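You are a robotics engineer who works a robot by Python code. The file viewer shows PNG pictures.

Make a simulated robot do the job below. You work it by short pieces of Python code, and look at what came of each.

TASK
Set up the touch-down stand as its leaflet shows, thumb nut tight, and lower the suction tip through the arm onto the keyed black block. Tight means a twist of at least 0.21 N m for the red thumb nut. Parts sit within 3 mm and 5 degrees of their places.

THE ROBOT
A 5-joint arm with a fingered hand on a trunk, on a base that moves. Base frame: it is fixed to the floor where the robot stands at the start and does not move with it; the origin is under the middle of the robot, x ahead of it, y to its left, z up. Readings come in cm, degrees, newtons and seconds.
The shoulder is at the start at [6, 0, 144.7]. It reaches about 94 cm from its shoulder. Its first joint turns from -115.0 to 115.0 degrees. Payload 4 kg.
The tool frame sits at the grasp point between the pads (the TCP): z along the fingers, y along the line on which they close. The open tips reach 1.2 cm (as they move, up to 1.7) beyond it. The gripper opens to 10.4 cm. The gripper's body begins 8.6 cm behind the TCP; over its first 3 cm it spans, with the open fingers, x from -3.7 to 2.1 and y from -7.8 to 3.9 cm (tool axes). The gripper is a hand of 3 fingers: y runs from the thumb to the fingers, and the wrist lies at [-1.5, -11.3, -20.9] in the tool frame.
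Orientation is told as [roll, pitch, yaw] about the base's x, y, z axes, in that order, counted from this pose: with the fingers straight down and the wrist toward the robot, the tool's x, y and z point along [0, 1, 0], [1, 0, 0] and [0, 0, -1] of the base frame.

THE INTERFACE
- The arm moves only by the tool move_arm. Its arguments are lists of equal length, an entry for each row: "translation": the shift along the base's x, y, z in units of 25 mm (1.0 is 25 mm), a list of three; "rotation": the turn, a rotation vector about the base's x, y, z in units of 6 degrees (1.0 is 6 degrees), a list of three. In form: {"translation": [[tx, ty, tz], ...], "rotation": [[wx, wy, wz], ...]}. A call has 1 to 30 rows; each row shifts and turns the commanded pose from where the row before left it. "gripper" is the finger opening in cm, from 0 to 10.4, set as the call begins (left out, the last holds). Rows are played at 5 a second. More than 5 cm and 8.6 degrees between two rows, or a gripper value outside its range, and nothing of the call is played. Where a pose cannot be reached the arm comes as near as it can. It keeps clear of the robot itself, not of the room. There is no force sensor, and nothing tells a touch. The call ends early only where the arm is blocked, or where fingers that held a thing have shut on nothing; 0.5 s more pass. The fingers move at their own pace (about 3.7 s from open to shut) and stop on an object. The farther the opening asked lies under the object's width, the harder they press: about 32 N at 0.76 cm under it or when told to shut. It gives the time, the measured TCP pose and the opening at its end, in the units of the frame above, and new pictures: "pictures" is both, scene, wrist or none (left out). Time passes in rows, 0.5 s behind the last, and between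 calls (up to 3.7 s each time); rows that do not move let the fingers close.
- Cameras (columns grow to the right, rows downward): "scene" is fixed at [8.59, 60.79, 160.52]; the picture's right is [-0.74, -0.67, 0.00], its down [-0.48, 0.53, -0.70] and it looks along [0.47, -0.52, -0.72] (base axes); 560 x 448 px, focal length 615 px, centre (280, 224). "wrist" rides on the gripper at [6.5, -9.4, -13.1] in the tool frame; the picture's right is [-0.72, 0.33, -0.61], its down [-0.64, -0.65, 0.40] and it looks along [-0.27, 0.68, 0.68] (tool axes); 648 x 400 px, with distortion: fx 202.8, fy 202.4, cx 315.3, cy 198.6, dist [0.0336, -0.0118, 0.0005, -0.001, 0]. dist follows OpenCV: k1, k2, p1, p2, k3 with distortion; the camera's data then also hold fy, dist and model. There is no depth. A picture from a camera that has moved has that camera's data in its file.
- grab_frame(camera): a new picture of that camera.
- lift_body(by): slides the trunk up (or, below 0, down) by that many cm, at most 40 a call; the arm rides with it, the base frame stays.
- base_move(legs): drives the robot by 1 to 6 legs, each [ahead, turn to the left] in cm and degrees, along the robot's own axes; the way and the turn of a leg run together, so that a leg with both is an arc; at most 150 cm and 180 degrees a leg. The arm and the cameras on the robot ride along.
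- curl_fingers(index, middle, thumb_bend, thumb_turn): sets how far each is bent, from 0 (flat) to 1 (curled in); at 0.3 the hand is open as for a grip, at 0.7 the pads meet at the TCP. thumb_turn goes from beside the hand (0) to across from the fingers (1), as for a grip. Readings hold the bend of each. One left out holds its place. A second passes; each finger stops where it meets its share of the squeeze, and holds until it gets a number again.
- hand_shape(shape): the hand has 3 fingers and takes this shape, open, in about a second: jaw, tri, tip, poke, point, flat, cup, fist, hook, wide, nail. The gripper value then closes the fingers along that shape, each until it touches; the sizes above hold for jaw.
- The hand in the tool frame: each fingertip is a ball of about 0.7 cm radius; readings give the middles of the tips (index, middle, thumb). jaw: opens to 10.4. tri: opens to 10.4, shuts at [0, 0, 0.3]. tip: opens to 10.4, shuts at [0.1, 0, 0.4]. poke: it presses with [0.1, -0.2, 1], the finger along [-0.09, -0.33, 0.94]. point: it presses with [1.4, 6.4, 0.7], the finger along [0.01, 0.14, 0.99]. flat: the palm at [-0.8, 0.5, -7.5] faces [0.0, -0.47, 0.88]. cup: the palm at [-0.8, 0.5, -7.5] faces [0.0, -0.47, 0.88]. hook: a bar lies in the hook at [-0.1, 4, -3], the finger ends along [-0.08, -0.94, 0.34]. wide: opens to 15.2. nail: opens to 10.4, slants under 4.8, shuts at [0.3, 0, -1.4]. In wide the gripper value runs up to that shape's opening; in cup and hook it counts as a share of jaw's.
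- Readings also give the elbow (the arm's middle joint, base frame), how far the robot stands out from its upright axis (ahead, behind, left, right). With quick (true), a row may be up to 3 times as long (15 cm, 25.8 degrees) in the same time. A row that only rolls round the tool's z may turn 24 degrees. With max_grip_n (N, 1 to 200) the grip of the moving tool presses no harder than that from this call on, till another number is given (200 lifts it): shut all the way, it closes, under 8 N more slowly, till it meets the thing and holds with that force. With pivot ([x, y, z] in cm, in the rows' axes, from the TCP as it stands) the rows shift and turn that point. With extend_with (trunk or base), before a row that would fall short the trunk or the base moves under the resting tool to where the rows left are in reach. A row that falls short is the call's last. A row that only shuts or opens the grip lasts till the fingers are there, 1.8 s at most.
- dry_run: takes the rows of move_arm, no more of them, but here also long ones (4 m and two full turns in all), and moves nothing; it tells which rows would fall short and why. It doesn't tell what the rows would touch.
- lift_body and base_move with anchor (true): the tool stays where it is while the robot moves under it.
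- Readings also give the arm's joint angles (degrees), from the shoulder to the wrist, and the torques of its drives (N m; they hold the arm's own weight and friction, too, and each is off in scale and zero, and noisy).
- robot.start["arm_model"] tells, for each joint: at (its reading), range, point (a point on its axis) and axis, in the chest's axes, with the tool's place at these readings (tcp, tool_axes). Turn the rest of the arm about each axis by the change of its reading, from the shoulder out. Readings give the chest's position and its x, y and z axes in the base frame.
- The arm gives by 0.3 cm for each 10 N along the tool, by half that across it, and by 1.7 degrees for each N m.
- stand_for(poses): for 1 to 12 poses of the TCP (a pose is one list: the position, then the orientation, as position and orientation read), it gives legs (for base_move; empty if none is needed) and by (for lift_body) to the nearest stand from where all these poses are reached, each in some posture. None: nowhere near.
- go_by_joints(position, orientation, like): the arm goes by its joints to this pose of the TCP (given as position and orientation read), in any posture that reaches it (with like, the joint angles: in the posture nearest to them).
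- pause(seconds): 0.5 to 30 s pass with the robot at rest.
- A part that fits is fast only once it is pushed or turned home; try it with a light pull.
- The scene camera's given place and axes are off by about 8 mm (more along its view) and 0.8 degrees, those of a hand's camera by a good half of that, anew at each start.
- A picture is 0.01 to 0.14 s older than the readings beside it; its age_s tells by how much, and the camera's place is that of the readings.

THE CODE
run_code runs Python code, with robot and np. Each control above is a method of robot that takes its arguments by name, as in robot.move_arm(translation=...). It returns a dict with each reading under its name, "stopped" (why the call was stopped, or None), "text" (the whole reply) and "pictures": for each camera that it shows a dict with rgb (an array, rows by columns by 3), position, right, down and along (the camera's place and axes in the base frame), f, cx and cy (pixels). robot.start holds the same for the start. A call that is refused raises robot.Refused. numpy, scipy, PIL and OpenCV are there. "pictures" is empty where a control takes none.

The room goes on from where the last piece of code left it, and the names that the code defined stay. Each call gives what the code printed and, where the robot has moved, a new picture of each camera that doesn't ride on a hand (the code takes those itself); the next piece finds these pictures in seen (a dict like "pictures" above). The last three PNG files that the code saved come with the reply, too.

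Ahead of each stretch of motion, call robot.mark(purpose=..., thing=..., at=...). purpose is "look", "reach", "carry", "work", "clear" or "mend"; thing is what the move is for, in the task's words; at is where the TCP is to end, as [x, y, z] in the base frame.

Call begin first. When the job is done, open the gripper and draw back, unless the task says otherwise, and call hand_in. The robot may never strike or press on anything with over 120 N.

Request:
begin()

```text
The code runs in /workdir/runs/start0.
time: 0.0
position: [27.53, 16.98, 101.84]
orientation: [0.2, 0.0, 34.7]
grip_width: 10.36
shape: jaw
bend: [0.3, 0.3, 0.3, 0.97]
fingertips: [[0.61, 5.83, 0.33], [-1.14, 5.85, 0.31], [-0.06, -5.89, 0.23]]
joint angles: [-35.1, 67.2, 0.0, 146.6, 0.0, -70.8, 0.6]
joint torques: [-0.18, -13.38, 0.78, 1.56, 0.15, -0.78, 0.04]
elbow: [32.85, 18.74, 154.21]
trunk travel left (down, up): [-96.0, 3.0]
robot x, y, heading: [0.3, -0.13, 0.0]
stands out: [41.1, 28.6, 32.6, 32.6]
chest position: [-0.0, -0.02, 144.68]
chest axes: [[1.0, 0.0, 0.0], [0.0, 1.0, -0.0002], [0.0, 0.0002, 1.0]]
at 0 s; pictures: scene
```

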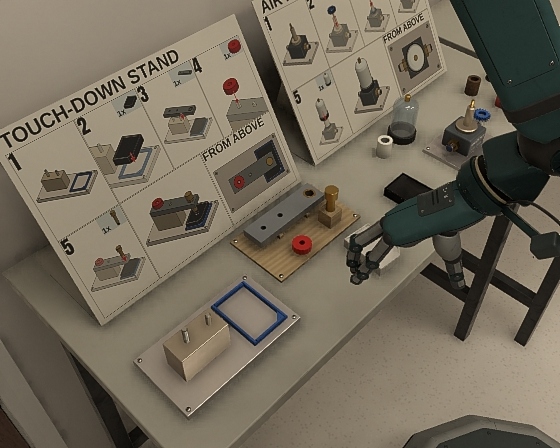

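```python
from PIL import Image
import cv2
print(robot.start.keys())
print(robot.start['arm_model'])
s=robot.grab_frame(camera='scene'); w=robot.grab_frame(camera='wrist')
print(s['text']); print(w['text'])
S=s['pictures']['scene']; W=w['pictures']['wrist']
print({k:v for k,v in S.items() if k!='rgb'});print({k:v for k,v in W.items() if k!='rgb'})
def up(a,name,box=None,k=3):
    im=Image.fromarray(np.asarray(a).astype(np.uint8))
    if box: im=im.crop(box)
    im=im.resize((int(im.width*k),int(im.height*k)),Image.LANCZOS); im.save(name)
up(S['rgb'],'a.png',(0,10,320,330),4)
up(S['rgb'],'b.png',(120,130,460,430),4)
up(W['rgb'],'c.png',None,2)
```

```text
dict_keys(['stopped', 'text', 'time', 'position', 'orientation', 'grip_width', 'shape', 'bend', 'fingertips', 'joint angles', 'joint torques', 'elbow', 'trunk travel left (down, up)', 'robot x, y, heading', 'stands out', 'chest position', 'chest axes', 'pictures', 'arm_model'])
{'at': [-35.05, 67.2, 0.0, 146.62, 0.0, -70.82, 0.56], 'range': [[-112.0, 112.0], [-18.0, 155.0], [0.0, 0.0], [2.0, 147.0], [0.0, 0.0], [-115.0, 115.0], [-172.0, 172.0]], 'point': [[6.0, -0.02, -9.99], [6.0, -0.02, 0.01], [13.68, 5.37, 3.95], [32.79, 18.78, 9.72], [30.16, 16.93, -1.79], [19.18, 9.23, -21.83], [22.63, 11.65, -27.42]], 'axis': [[0.0, 0.0002, -1.0], [-0.5743, 0.8186, 0.0001], [0.0, 0.0, 0.0], [-0.5743, 0.8186, 0.0001], [0.0, 0.0, 0.0], [-0.5743, 0.8186, 0.0001], [0.4927, 0.3458, -0.7986]], 'slides': [False, False, False, False, False, False, False], 'tcp': [27.59, 17.02, -42.74], 'tool_axes': [[-0.5679, 0.8231, 0.006], [0.8231, 0.5679, 0.0001], [-0.0033, 0.005, -1.0]]}
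taken
taken
{'position': array([  8.59,  60.79, 160.52]), 'right': array([-0.7429, -0.6694,  0.    ]), 'down': array([-0.4812,  0.534 , -0.6952]), 'along': array([ 0.4653, -0.5164, -0.7189]), 'f': 615.4, 'cx': 280.0, 'cy': 224.0, 'age_s': 0.107}
{'position': array([ 16.21,  17.09, 115.1 ]), 'right': array([ 0.6807, -0.4096,  0.6073]), 'down': array([-0.1752, -0.896 , -0.408 ]), 'along': array([ 0.7113,  0.1714, -0.6817]), 'f': 202.8, 'cx': 315.3, 'cy': 198.6, 'fy': 202.4, 'dist': array([ 0.0336, -0.0118,  0.0005, -0.001 ,  0.    ]), 'model': 'radial', 'age_s': 0.085}
at 0 s; pictures: a.png, b.png, c.png
```

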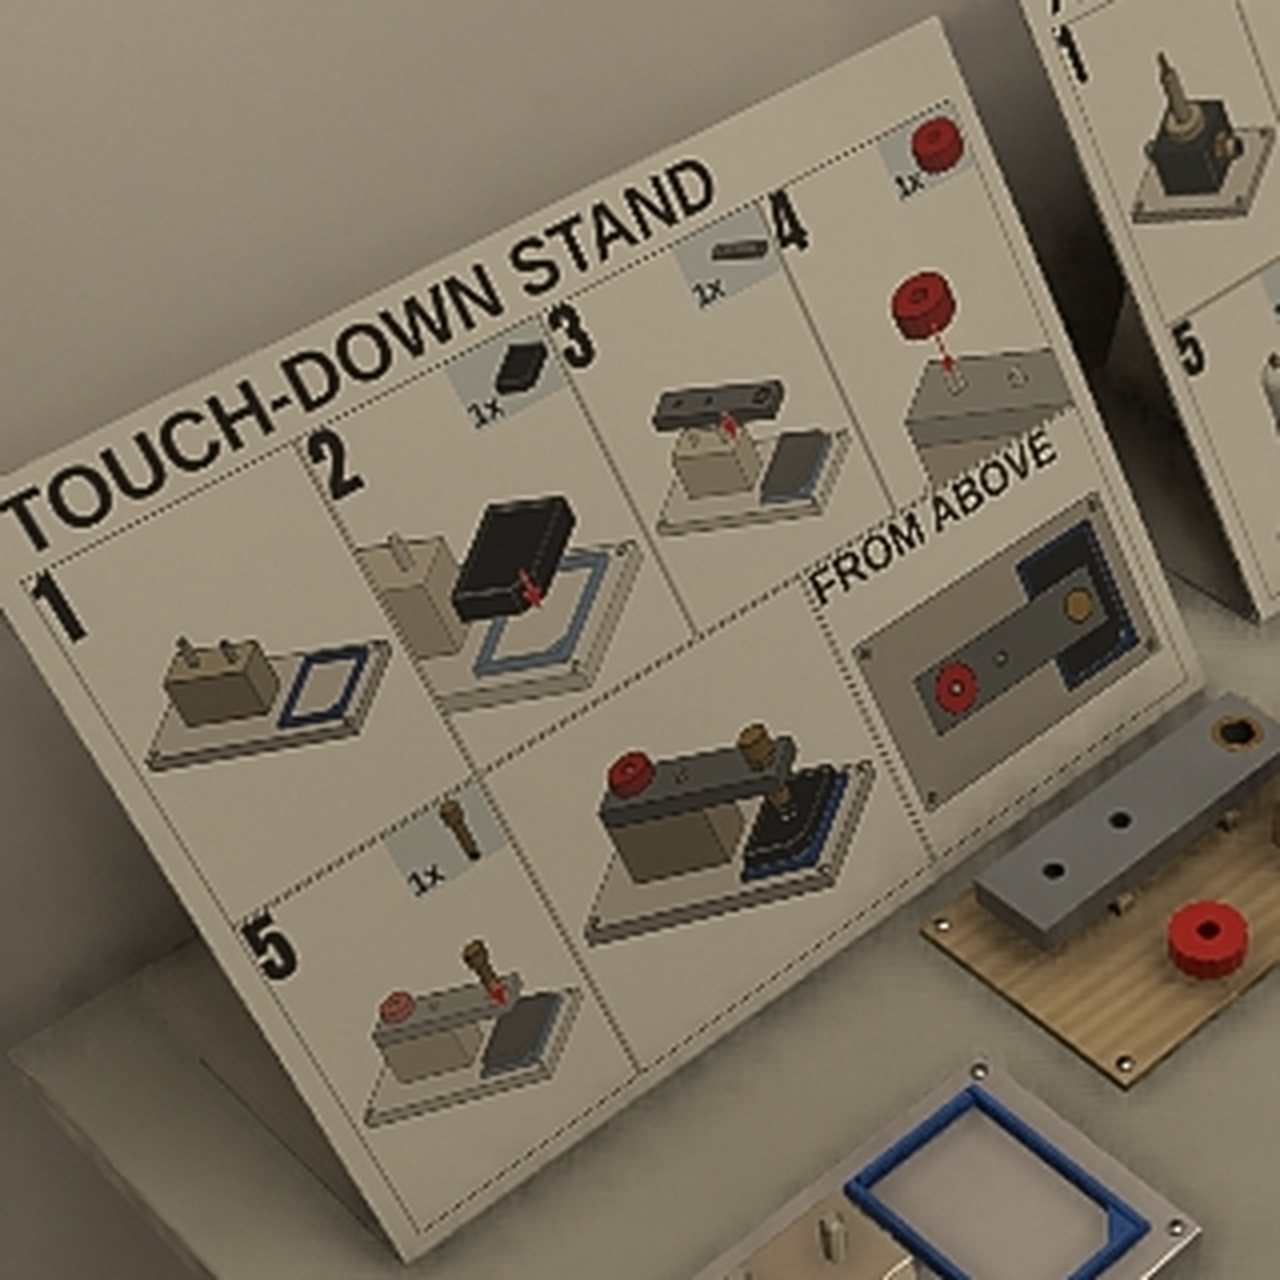

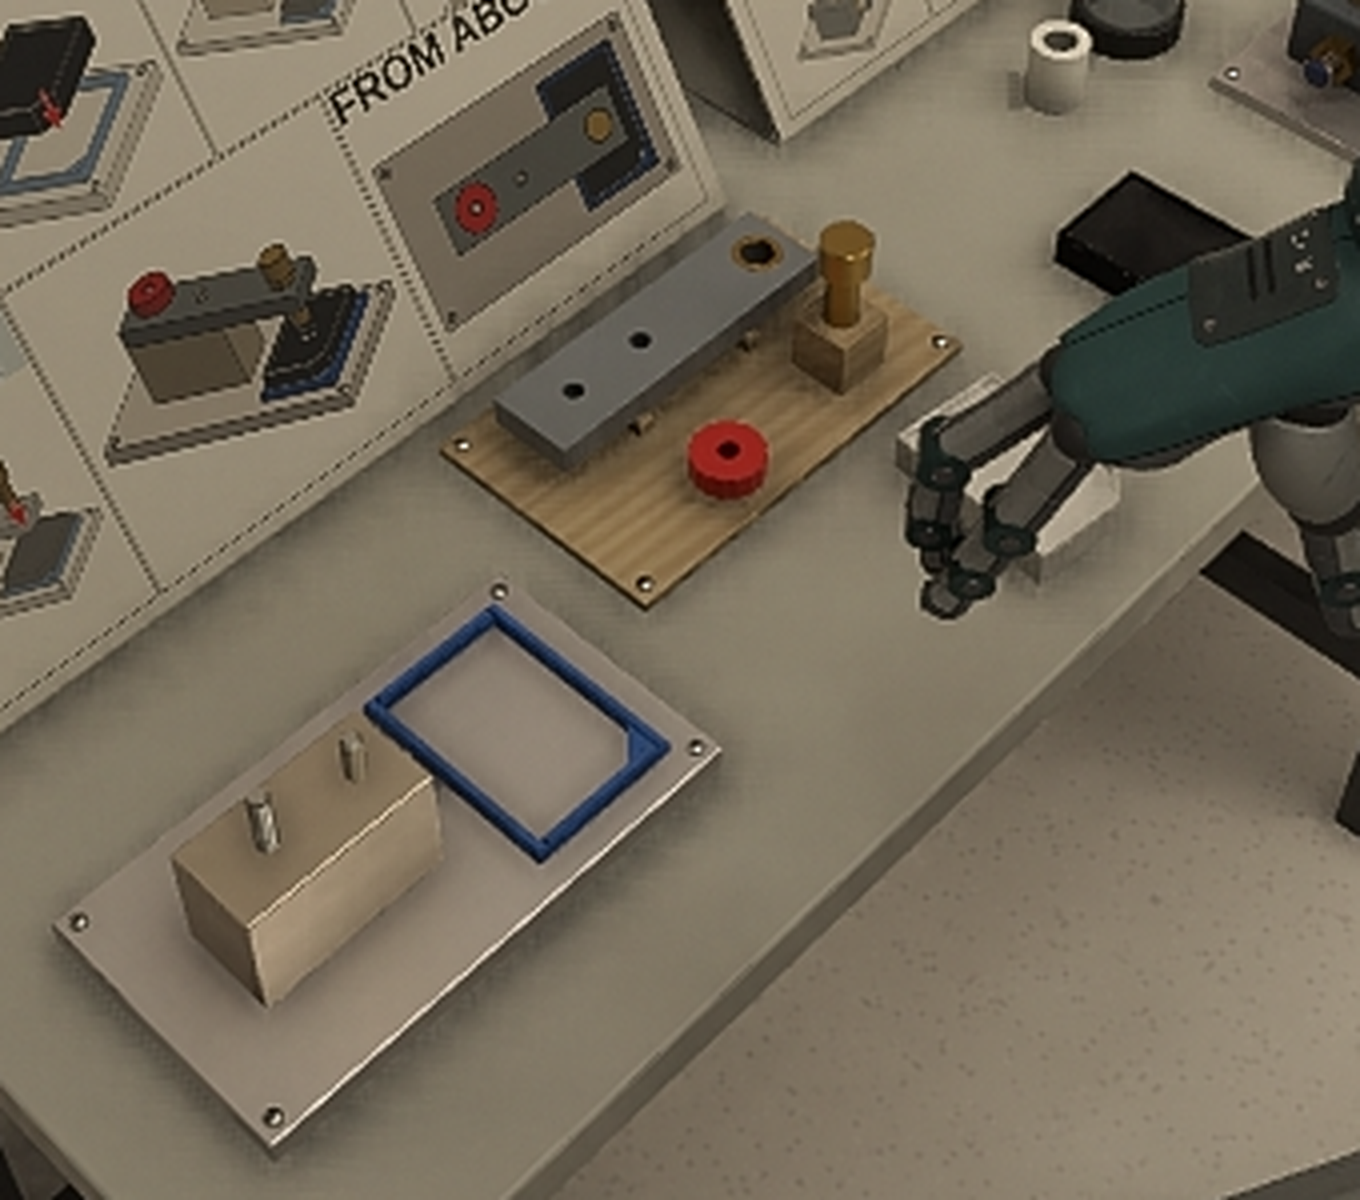

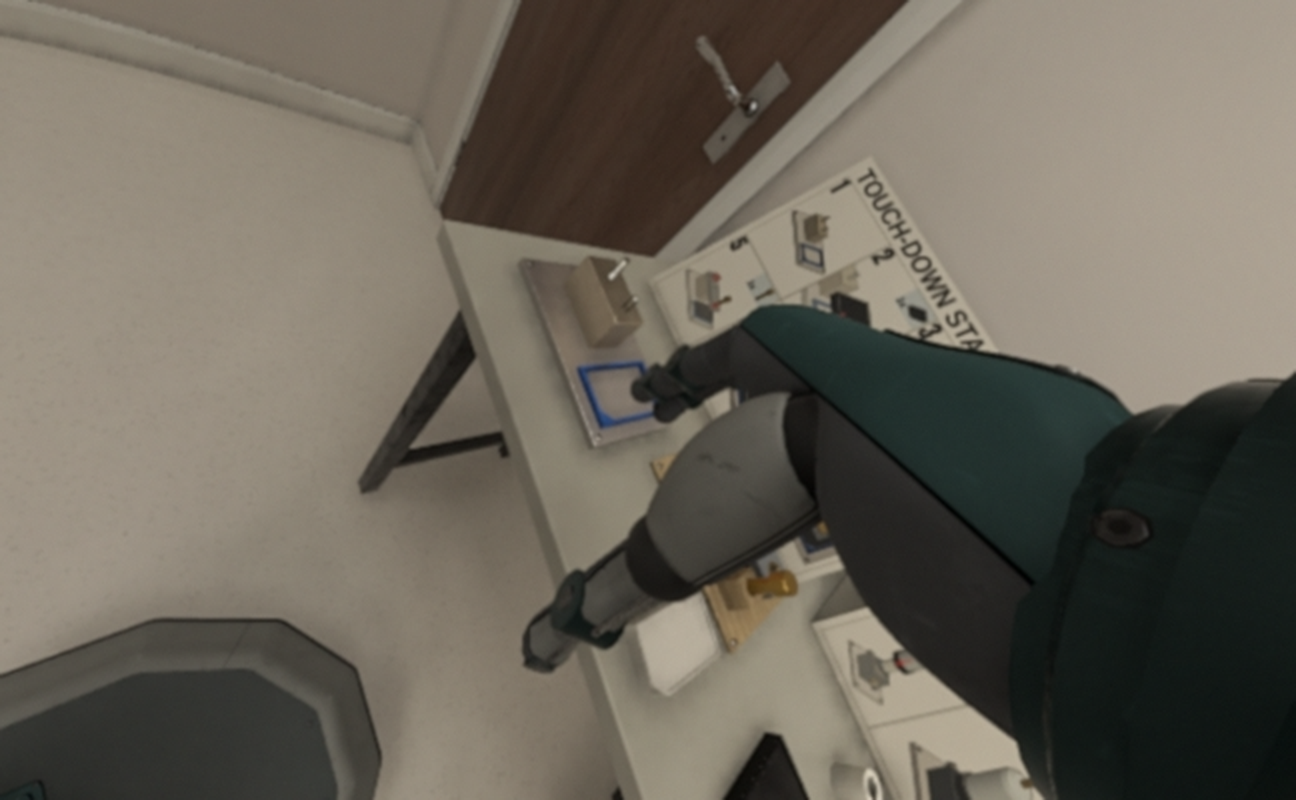

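```python
def avg(cam,n=8):
    fr=[robot.grab_frame(camera=cam)['pictures'][cam] for _ in range(n)]
    P=dict(fr[0]); P['rgb']=np.mean([f['rgb'].astype(float) for f in fr],0); P['sd']=np.std([f['rgb'].astype(float) for f in fr],0).mean()
    return P
S0=avg('scene',12); W0=avg('wrist',12)
print(S0['sd'],W0['sd'])
from PIL import ImageDraw
def zoom(P,name,box,k=8,gamma=1.0,pts=None,grid=10,lines=None):
    a=np.clip(255*(np.asarray(P['rgb'],float)/255)**gamma,0,255).astype(np.uint8)
    im=Image.fromarray(a).crop(box); im=im.resize((int(im.width*k),int(im.height*k)),Image.BICUBIC)
    d=ImageDraw.Draw(im)
    T=lambda u,v:((u+0.5-box[0])*k,(v+0.5-box[1])*k)
    if grid:
        for u in range(-(-box[0]//grid)*grid,box[2],grid):
            x,_=T(u,0); d.line([(x,0),(x,8)],fill=(255,255,0)); d.text((x+2,8),str(u),fill=(255,255,0))
        for v in range(-(-box[1]//grid)*grid,box[3],grid):
            _,y=T(0,v); d.line([(0,y),(8,y)],fill=(255,255,0)); d.text((10,y-5),str(v),fill=(255,255,0))
    if pts is not None:
        for u,v in pts:
            x,y=T(u,v); d.line([(x-5,y),(x+5,y)],fill=(0,255,0)); d.line([(x,y-5),(x,y+5)],fill=(0,255,0))
    if lines is not None:
        for L in lines:
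            d.line([T(u,v) for u,v in L],fill=(0,255,255))
    im.save(name)
zoom(S0,'a.png',(125,265,310,425),7)
zoom(S0,'b.png',(220,165,370,290),8)
zoom(W0,'c.png',(245,115,365,245),9)
```

```text
0.7162658613328765 6.936429082678706
at 0 s; pictures: a.png, b.png, c.png
```

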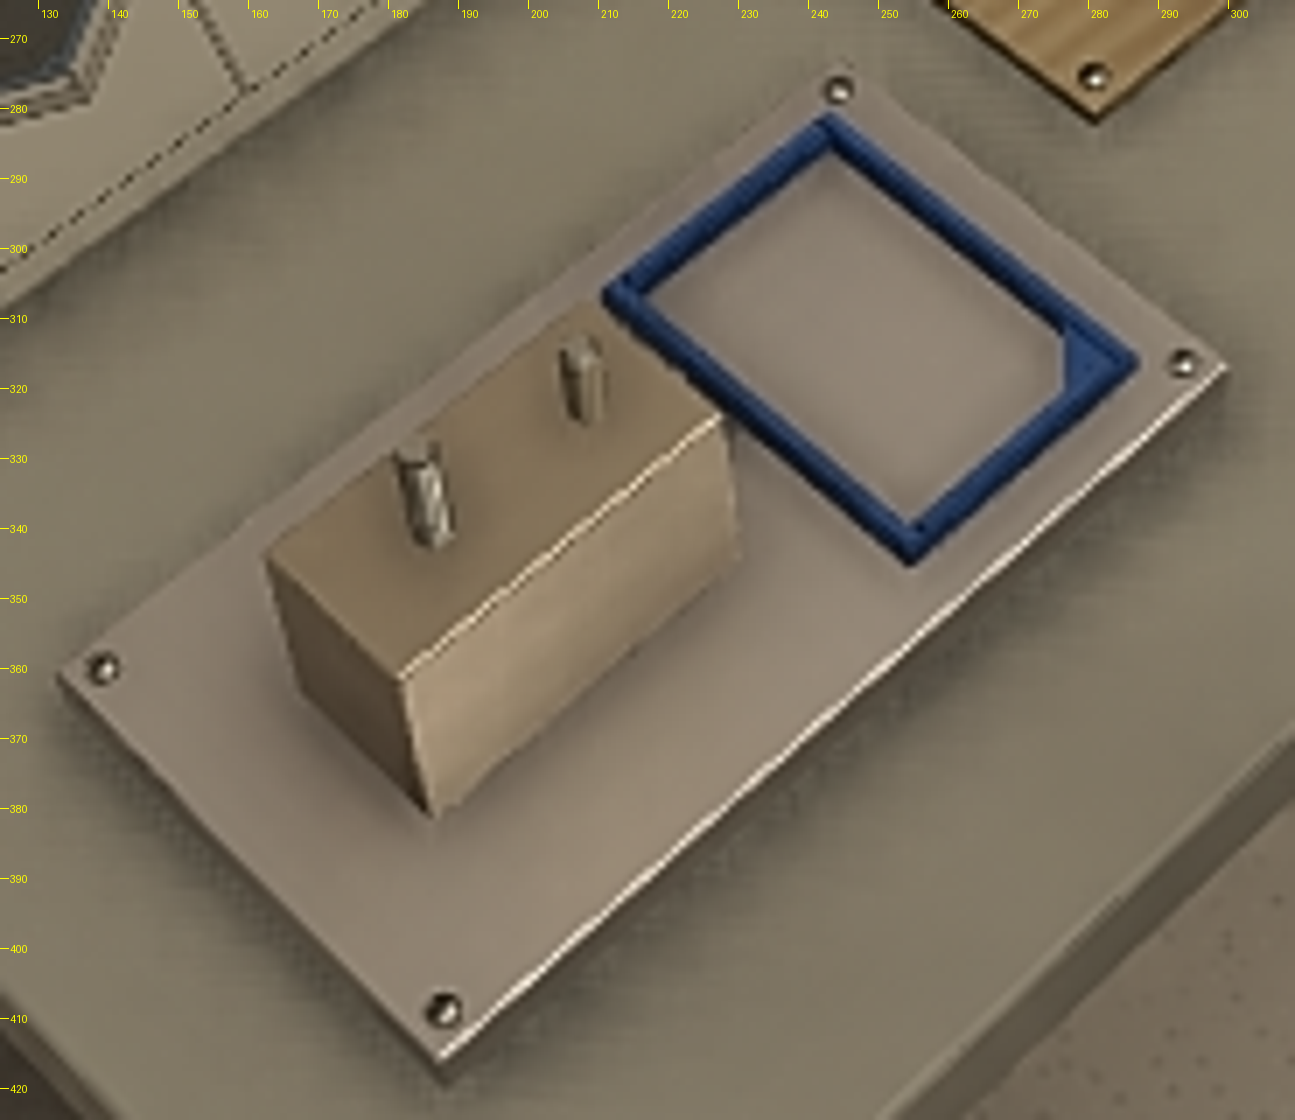

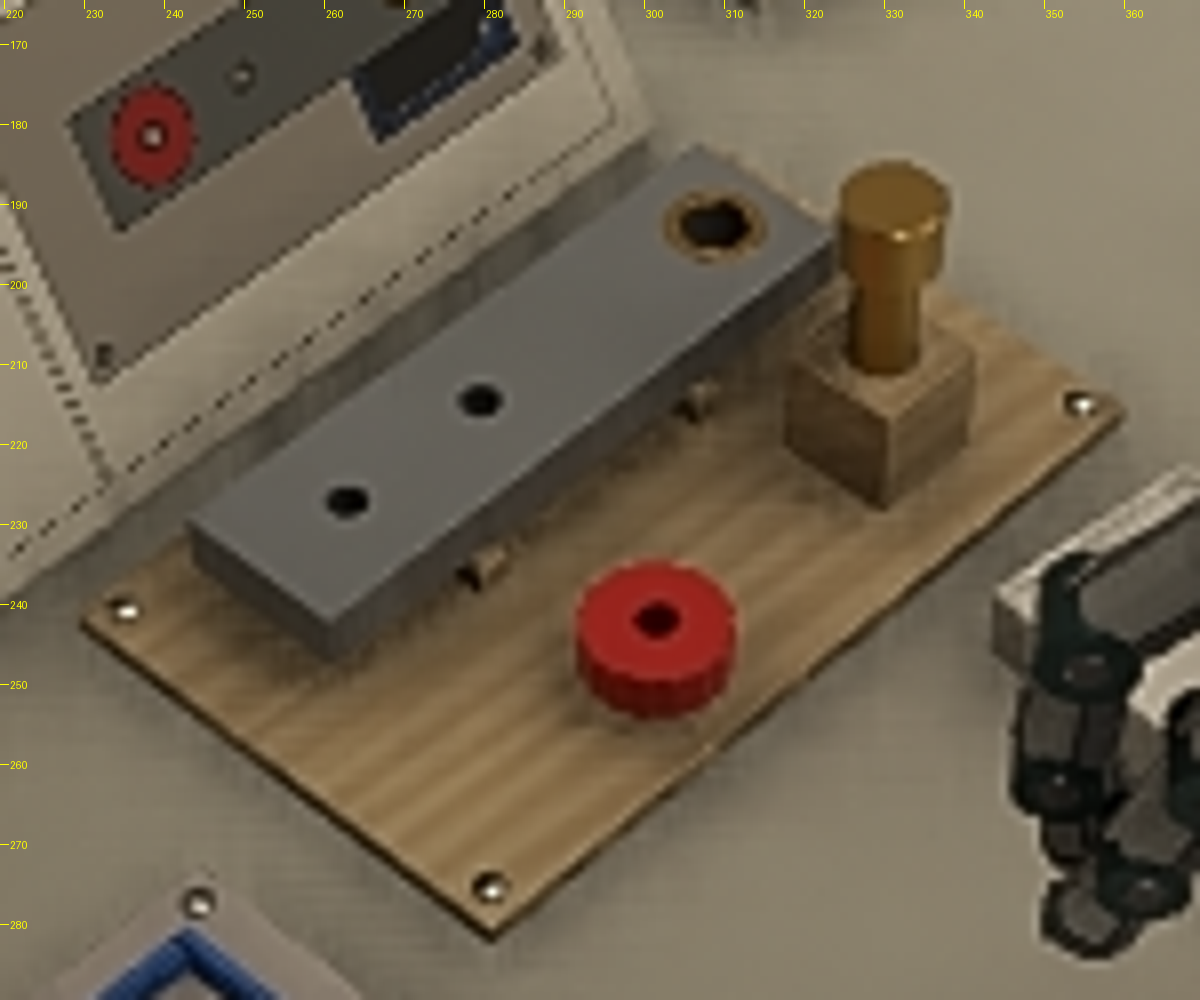

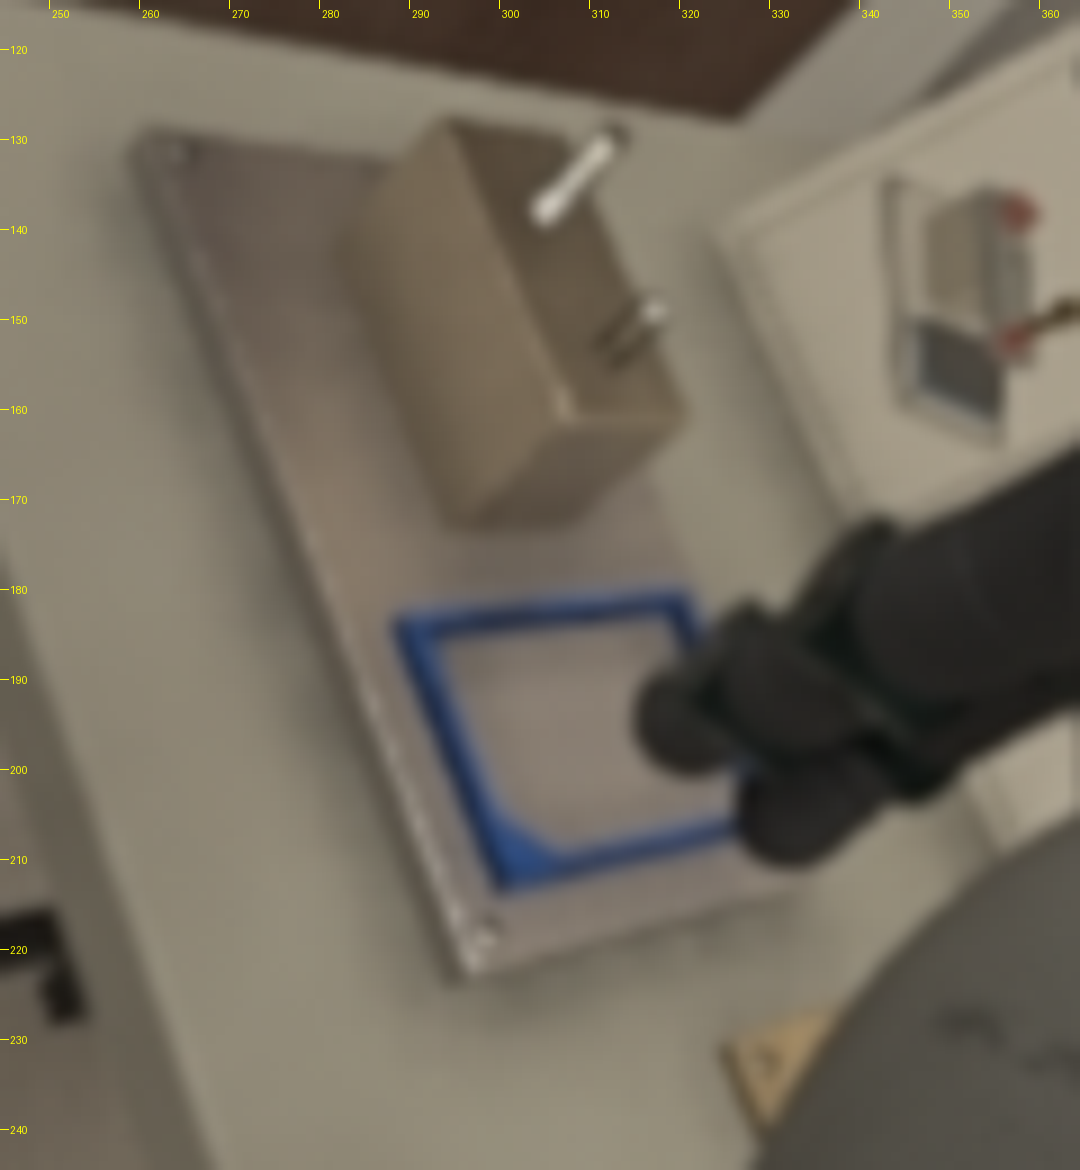

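```python
def Rc(P): 
    M=np.array([P['right'],P['down'],P['along']],float).T
    u,_,vt=np.linalg.svd(M); return u@vt
def ray(P,u,v):
    if 'dist' in P:
        K=np.array([[P['f'],0,P['cx']],[0,P['fy'],P['cy']],[0,0,1.]])
        x,y=cv2.undistortPoints(np.array([[[u,v]]],float),K,np.array(P['dist'],float))[0,0]
    else: x,y=(u-P['cx'])/P['f'],(v-P['cy'])/P['f']
    d=Rc(P)@np.array([x,y,1.]); return np.array(P['position'],float),d/np.linalg.norm(d)
def proj(P,X):
    X=np.atleast_2d(np.array(X,float)); c=(X-P['position'])@Rc(P)
    x,y=c[:,0]/c[:,2],c[:,1]/c[:,2]
    if 'dist' in P:
        k1,k2,p1,p2,k3=P['dist']; r2=x*x+y*y; g=1+k1*r2+k2*r2*r2
        x,y=x*g+2*p1*x*y+p2*(r2+2*x*x), y*g+p1*(r2+2*y*y)+2*p2*x*y
    return np.c_[P['f']*x+P['cx'],P.get('fy',P['f'])*y+P['cy']]
def tri(obs):
    A=np.zeros((3,3));b=np.zeros(3);R=[]
    for P,u,v in obs:
        o,d=ray(P,u,v);M=np.eye(3)-np.outer(d,d);A+=M;b+=M@o;R.append((o,M))
    X=np.linalg.solve(A,b);return X,[round(float(np.linalg.norm(M@(X-o))),2) for o,M in R]
def onz(P,u,v,z):
    o,d=ray(P,u,v);return o+d*(z-o[2])/d[2]
np.set_printoptions(precision=2,suppress=True,linewidth=150)
for n,a,b in [('plate near right',(299.5,317),(297,222)),('plate near left',(187.3,415.7),(260.5,129)),('screw nr',(293.5,316.3),(298.3,218)),('frame key corner',(287,316),(301,213.3)),('frame nl',(254.3,344),(289,183)),('post top nr',(227.5,323.8),(307.3,161)),('post top nl',(181.8,361.5),(293.5,128)),('stud top',(183.8,329),(312.7,129.5)),('pin top',(207,314),(317.3,149))]:
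    print(n,*tri([(S0,*a),(W0,*b)]))
zoom(S0,'a.png',(330,140,470,290),8,gamma=0.55)
zoom(W0,'b.png',(300,270,460,400),8,gamma=0.55)
zoom(S0,'c.png',(80,80,305,260),6,gamma=0.7)
```

```text
plate near right [40.58 20.55 86.5 ] [1.18, 1.18]
plate near left [41.59 41.35 86.09] [0.96, 0.96]
screw nr [41.21 21.14 86.62] [1.23, 1.23]
frame key corner [41.94 21.81 86.86] [1.13, 1.13]
frame nl [42.2  28.3  86.85] [1.08, 1.08]
post top nr [45.05 30.45 91.12] [1.13, 1.13]
post top nl [45.5  38.22 90.92] [0.97, 0.97]
stud top [47.37 35.88 93.7 ] [1.03, 1.03]
pin top [47.28 31.98 92.83] [1.14, 1.14]
at 0 s; pictures: a.png, b.png, c.png
```

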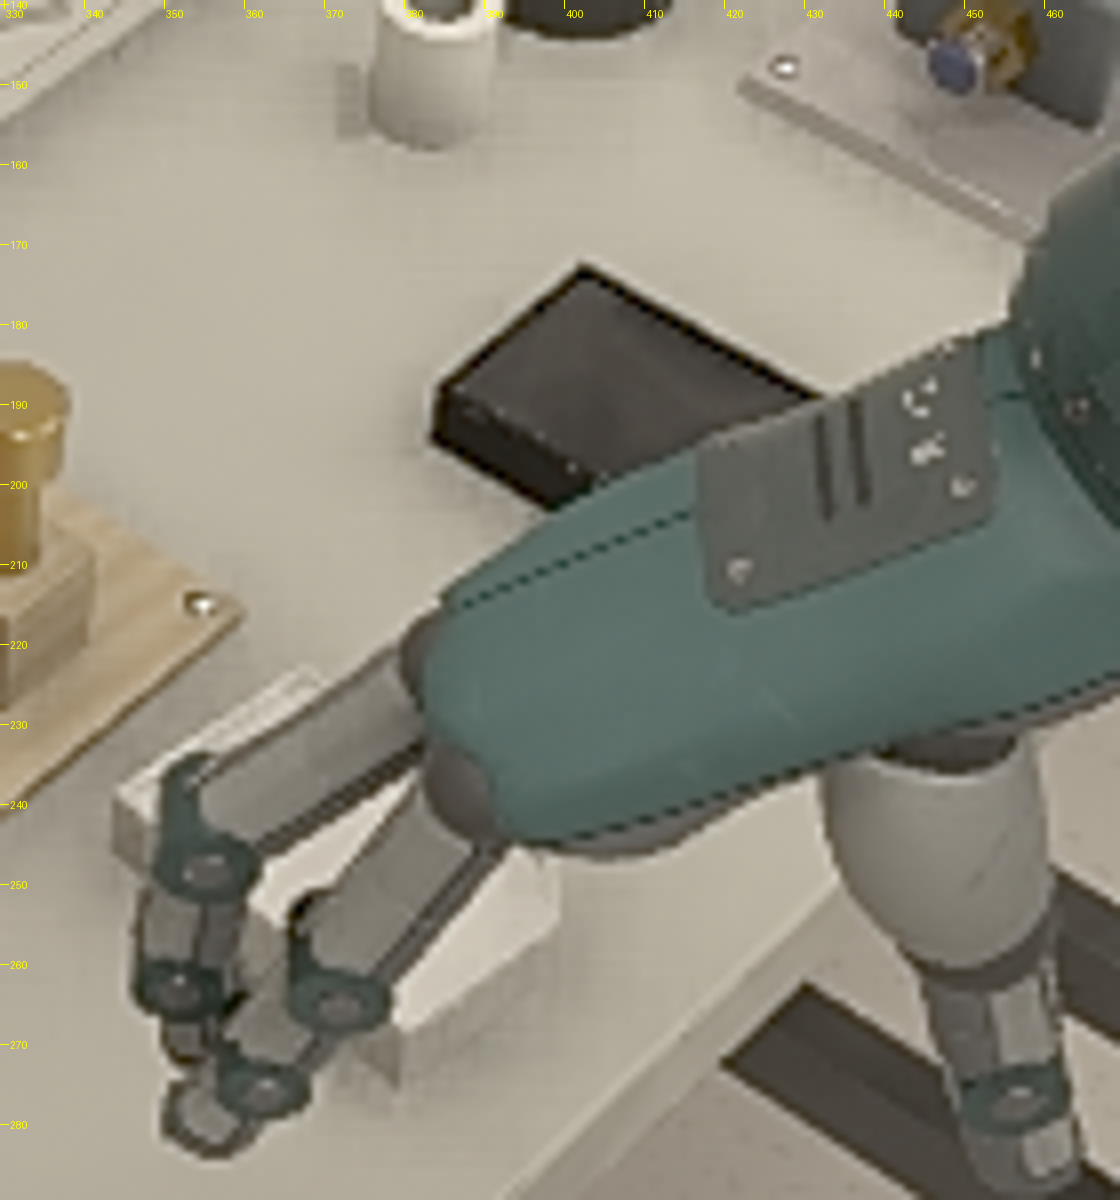

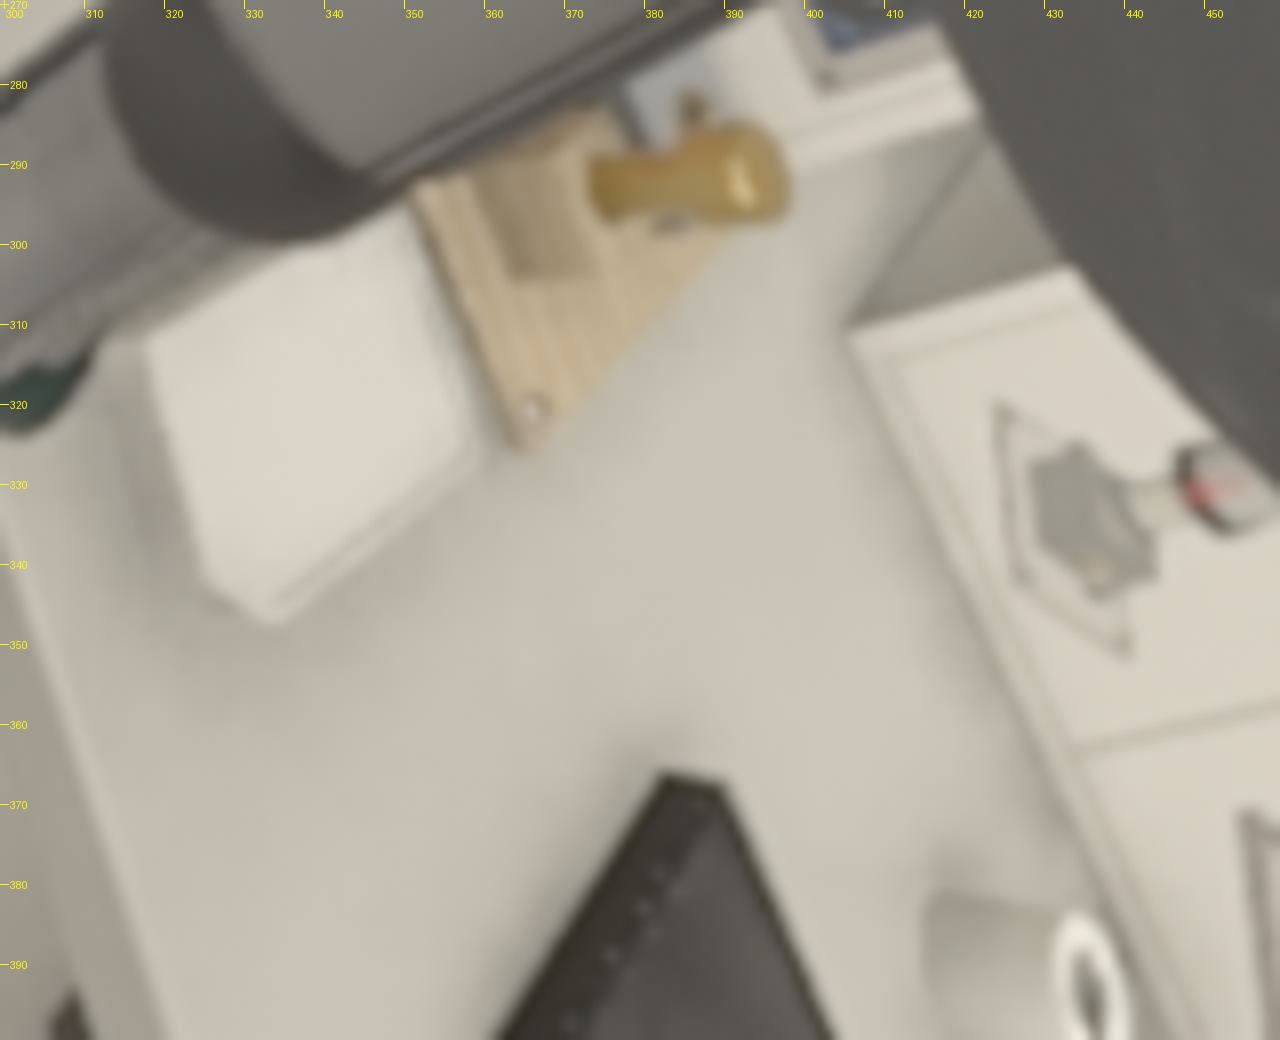

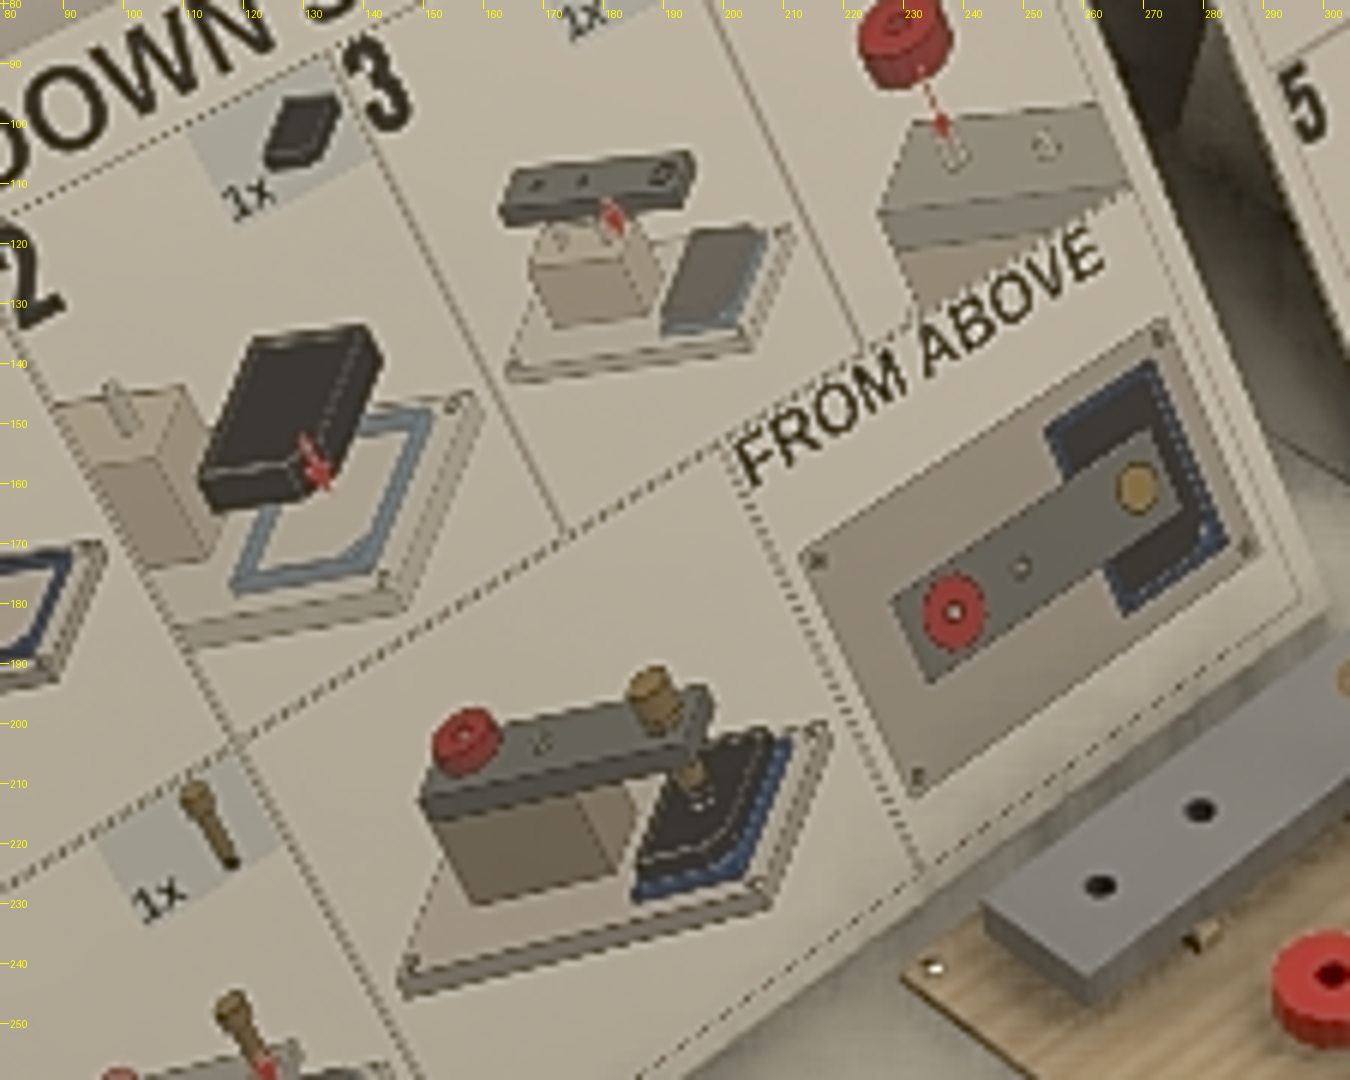

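```python
for n,u,v,z in [('blk far right',402.3,172.5,87.3),('blk far left',384,188,87.3),('blk right edge',431,189,87.3),('blk fl bottom',383,194.5,85.6),('blk left bottom',398,203.3,85.6),
 ('arm c1',243,229.5,87.8),('arm c2',260.5,242.3,87.8),('arm c3',324,193.5,87.8),('arm c4',306.7,182.3,87.8),('h1',262.8,227,87.8),('h2',279.5,214.5,87.8),('h3',308.8,192.6,87.8),('nut',301.5,242,87.2),('tip',331.3,189.5,92),
 ('fr1',243,280.7,86.8),('fr2',287,316,86.8),('fr3',254.3,343,86.8),('fr4',210.5,306.3,86.8),
 ('edge1',250,424,85.6),('edge2',433,250,85.6),('foot',461,339,0),('foot2',522,343,0),('leaf bl',104,325,85.6),('leaf br',301,182,85.6)]:
    print(n,onz(S0,u,v,z))
for n,u,v,z in [('foot',185,245,0),('wall',207,71,0),('wall2',0,18,0),('door',222,108,0)]+[('base',u,v,z) for z in (25,35) for u,v in [(80,310),(140,310),(178,334),(190,378),(0,336)]]:
    print(n,onz(W0,u,v,z))
print(proj(W0,[[8.6,60.8,0],[0,70,0],[-30,70,0]]))
print(tri([(S0,236,14),(W0,500,175)]))
zoom(S0,'a.png',(0,0,560,448),2.4,gamma=0.7,grid=50)
print(robot.stand_for(poses=[[45,-10,87,0,0,-5]]))
print(robot.stand_for(poses=[[46.5,25,87,0,0,-2]]))
```

```text
blk far right [ 48.26 -16.14  87.3 ]
blk far left [ 48.31 -10.55  87.3 ]
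blk right edge [ 42.05 -15.85  87.3 ]
blk fl bottom [ 48.38 -10.69  85.6 ]
blk left bottom [ 45.12 -10.6   85.6 ]
arm c1 [59.31 13.51 87.8 ]
arm c2 [55.25 13.66 87.8 ]
arm c3 [54.92 -1.98 87.8 ]
arm c4 [59.   -2.18 87.8 ]
h1 [57.3  10.94 87.8 ]
h2 [57.2   6.97 87.8 ]
h3 [57.02 -0.4  87.8 ]
nut [50.78  8.8  87.2 ]
tip [51.96  0.1  92.  ]
fr1 [52.44 20.58 86.8 ]
fr2 [43.08 20.99 86.8 ]
fr3 [43.43 27.51 86.8 ]
fr4 [52.62 27.24 86.8 ]
edge1 [35.96 36.19 85.6 ]
edge2 [34.65 -5.33 85.6 ]
foot [ 38.27 -55.24   0.  ]
foot2 [ 23.67 -66.46   0.  ]
leaf bl [62.45 39.44 85.6 ]
leaf br [61.35 -3.45 85.6 ]
foot [40.14 39.78  0.  ]
wall [ 87.55 162.15   0.  ]
wall2 [ -2.18 165.09  -0.  ]
door [ 87.26 128.77  -0.  ]
base [ 7.64 25.84 25.  ]
base [18.97 19.36 25.  ]
base [25.98  7.5  25.  ]
base [25.88 -5.86 25.  ]
base [-5.62 26.59 25.  ]
base [ 8.59 24.87 35.  ]
base [18.66 19.11 35.  ]
base [24.9   8.57 35.  ]
base [24.81 -3.31 35.  ]
base [-3.19 25.54 35.  ]
[[ 74.74 222.28]
 [ 34.35 205.32]
 [-83.   223.76]]
(array([ 64.7 ,  10.49, 116.35]), [5.58, 5.58])
{'stopped': None, 'text': 'legs: [[0.0, -90.0], [7.5, 0.0], [0.0, 90.0]]\nby: 0.0', 'legs': [[0.0, -90.0], [7.5, 0.0], [0.0, 90.0]], 'by': 0.0, 'pictures': {}}
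{'stopped': None, 'text': 'legs: [[0.0, -90.0], [-22.5, 0.0], [0.0, 105.0]]\nby: 0.0', 'legs': [[0.0, -90.0], [-22.5, 0.0], [0.0, 105.0]], 'by': 0.0, 'pictures': {}}
at 0 s; pictures: scene, a.png
```

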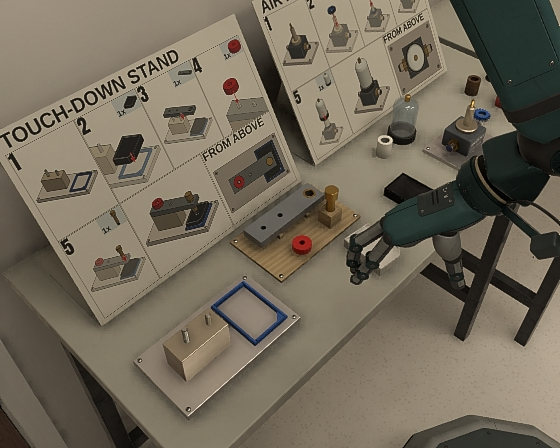

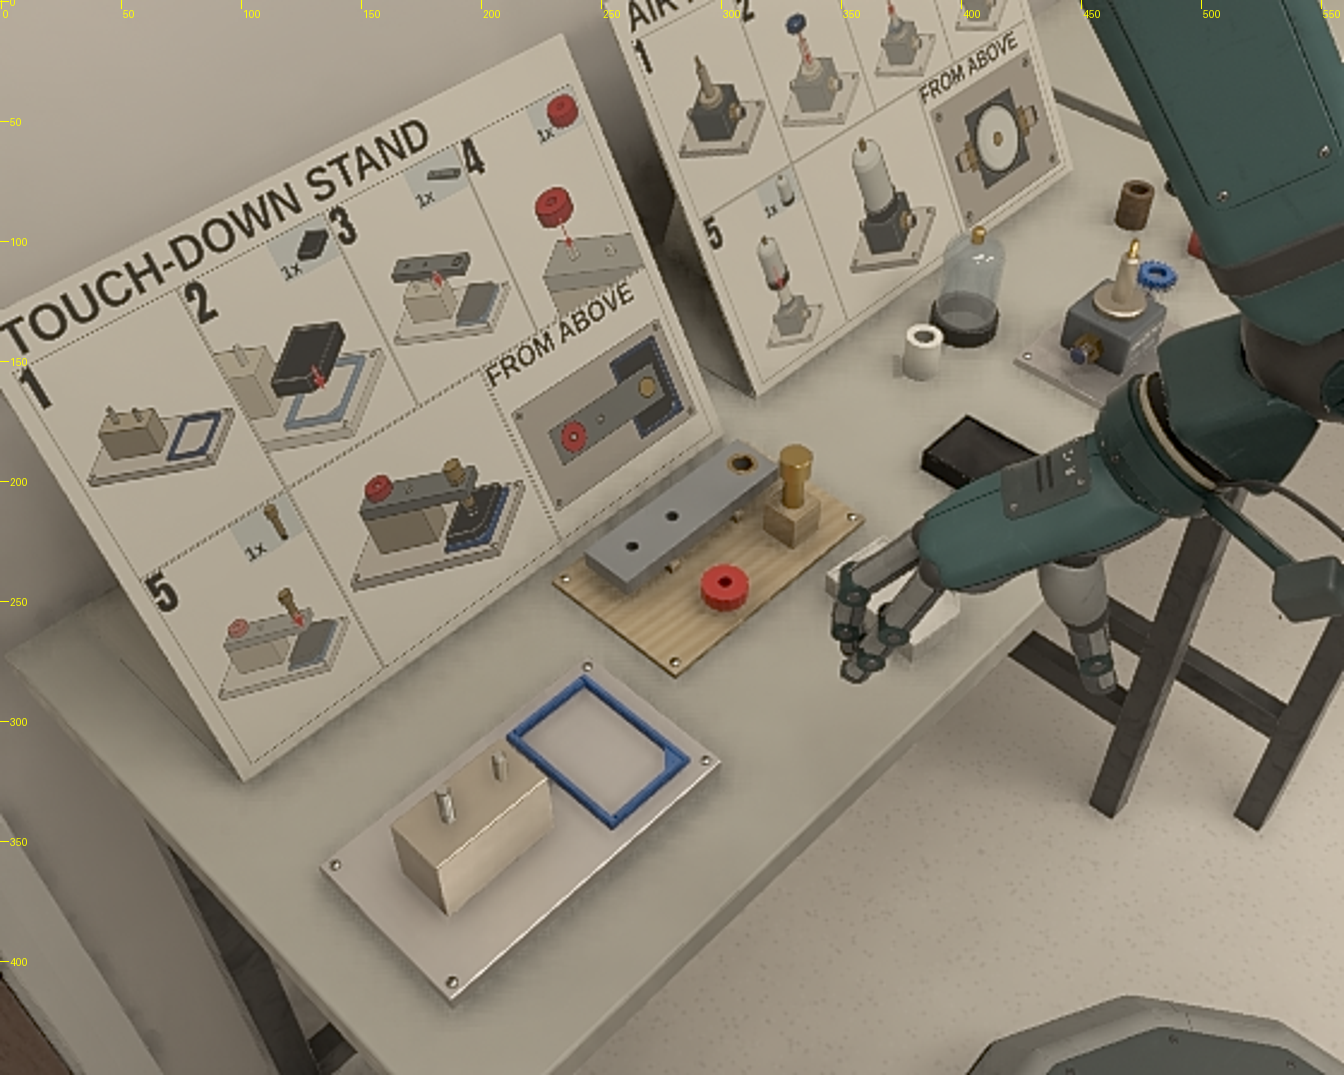

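```python
from scipy.spatial.transform import Rotation as Rot
from scipy.optimize import least_squares
AM=robot.start['arm_model']
R0=np.array([[0,1,0],[1,0,0],[0,0,-1.]]).T
def ori2R(o): return Rot.from_euler('xyz',o,degrees=True).as_matrix()@R0
def R2ori(R): return Rot.from_matrix(R@R0.T).as_euler('xyz',degrees=True)
def orth(M):
    u,_,vt=np.linalg.svd(np.array(M,float)); return u@vt
def fk(q,cp,ca):
    p=np.array(AM['tcp'],float);R=orth(np.array(AM['tool_axes']).T)
    for i in (6,5,3,1,0):
        a=np.array(AM['axis'][i],float);a/=np.linalg.norm(a);c=np.array(AM['point'][i])
        M=Rot.from_rotvec(a*np.radians(q[i]-AM['at'][i])).as_matrix();p=c+M@(p-c);R=M@R
    C=orth(np.array(ca).T)
    return np.array(cp)+C@p,C@R
V=[]  # stored views
def snap(r,tag,n=6):
    d=dict(r={k:v for k,v in r.items() if k!='pictures'},S=avg('scene',3),W=avg('wrist',n*2),tag=tag);V.append(d);return d
V.append(dict(r={k:v for k,v in robot.start.items() if k!='pictures'},S=S0,W=W0,tag='start'))
def show(r):
    print({k:r.get(k) for k in ['stopped','time','position','orientation','grip_width','fingertips','joint angles','joint torques','robot x, y, heading','chest position']})
robot.mark(purpose='reach',thing='keyed black block',at=[43.5,-12.5,87])
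r=robot.base_move(legs=[[0,-45]]);print(r['text']);snap(r,'turn45')
if not r['stopped']:
    r=robot.base_move(legs=[[0,-45]]);print(r['text']);snap(r,'turn90')
zoom(V[1]['W'],'a.png',(0,0,648,400),2,0.7,grid=50)
zoom(V[2]['W'],'b.png',(0,0,648,400),2,0.7,grid=50)
zoom(V[2]['S'],'c.png',(330,140,470,290),8,gamma=0.55)
```

```text
time: 2.5
position: [31.66, -7.48, 101.87]
orientation: [0.2, 0.1, -10.7]
grip_width: 10.36
shape: jaw
bend: [0.3, 0.3, 0.3, 0.97]
fingertips: [[0.61, 5.83, 0.33], [-1.14, 5.85, 0.31], [-0.06, -5.89, 0.23]]
joint angles: [-35.0, 67.2, 0.0, 146.5, 0.0, -70.7, 0.5]
joint torques: [0.65, -13.29, 0.66, 1.49, 0.18, -0.72, 0.0]
elbow: [36.36, -10.38, 154.33]
trunk travel left (down, up): [-96.0, 3.0]
robot x, y, heading: [-0.05, 0.09, -45.0]
stands out: [41.1, 28.6, 32.6, 32.6]
chest position: [0.02, 0.01, 144.68]
chest axes: [[0.7042, -0.71, 0.0001], [0.71, 0.7042, -0.0004], [0.0002, 0.0004, 1.0]]
time: 5.0
position: [17.04, -27.68, 101.91]
orientation: [0.3, 0.0, -55.4]
grip_width: 10.36
shape: jaw
bend: [0.3, 0.3, 0.3, 0.97]
fingertips: [[0.61, 5.83, 0.33], [-1.14, 5.85, 0.31], [-0.06, -5.89, 0.23]]
joint angles: [-35.1, 67.3, 0.0, 146.5, 0.0, -70.8, 0.6]
joint torques: [-0.18, -13.24, 0.66, 1.61, 0.2, -0.73, 0.01]
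elbow: [18.87, -32.86, 154.37]
trunk travel left (down, up): [-96.0, 3.0]
robot x, y, heading: [-0.16, 0.18, -90.1]
stands out: [41.1, 28.6, 32.6, 32.6]
chest position: [0.04, -0.03, 144.68]
chest axes: [[-0.0012, -1.0, 0.0001], [1.0, -0.0012, -0.0003], [0.0003, 0.0001, 1.0]]
at 5 s; pictures: scene, a.png, b.png, c.png
```

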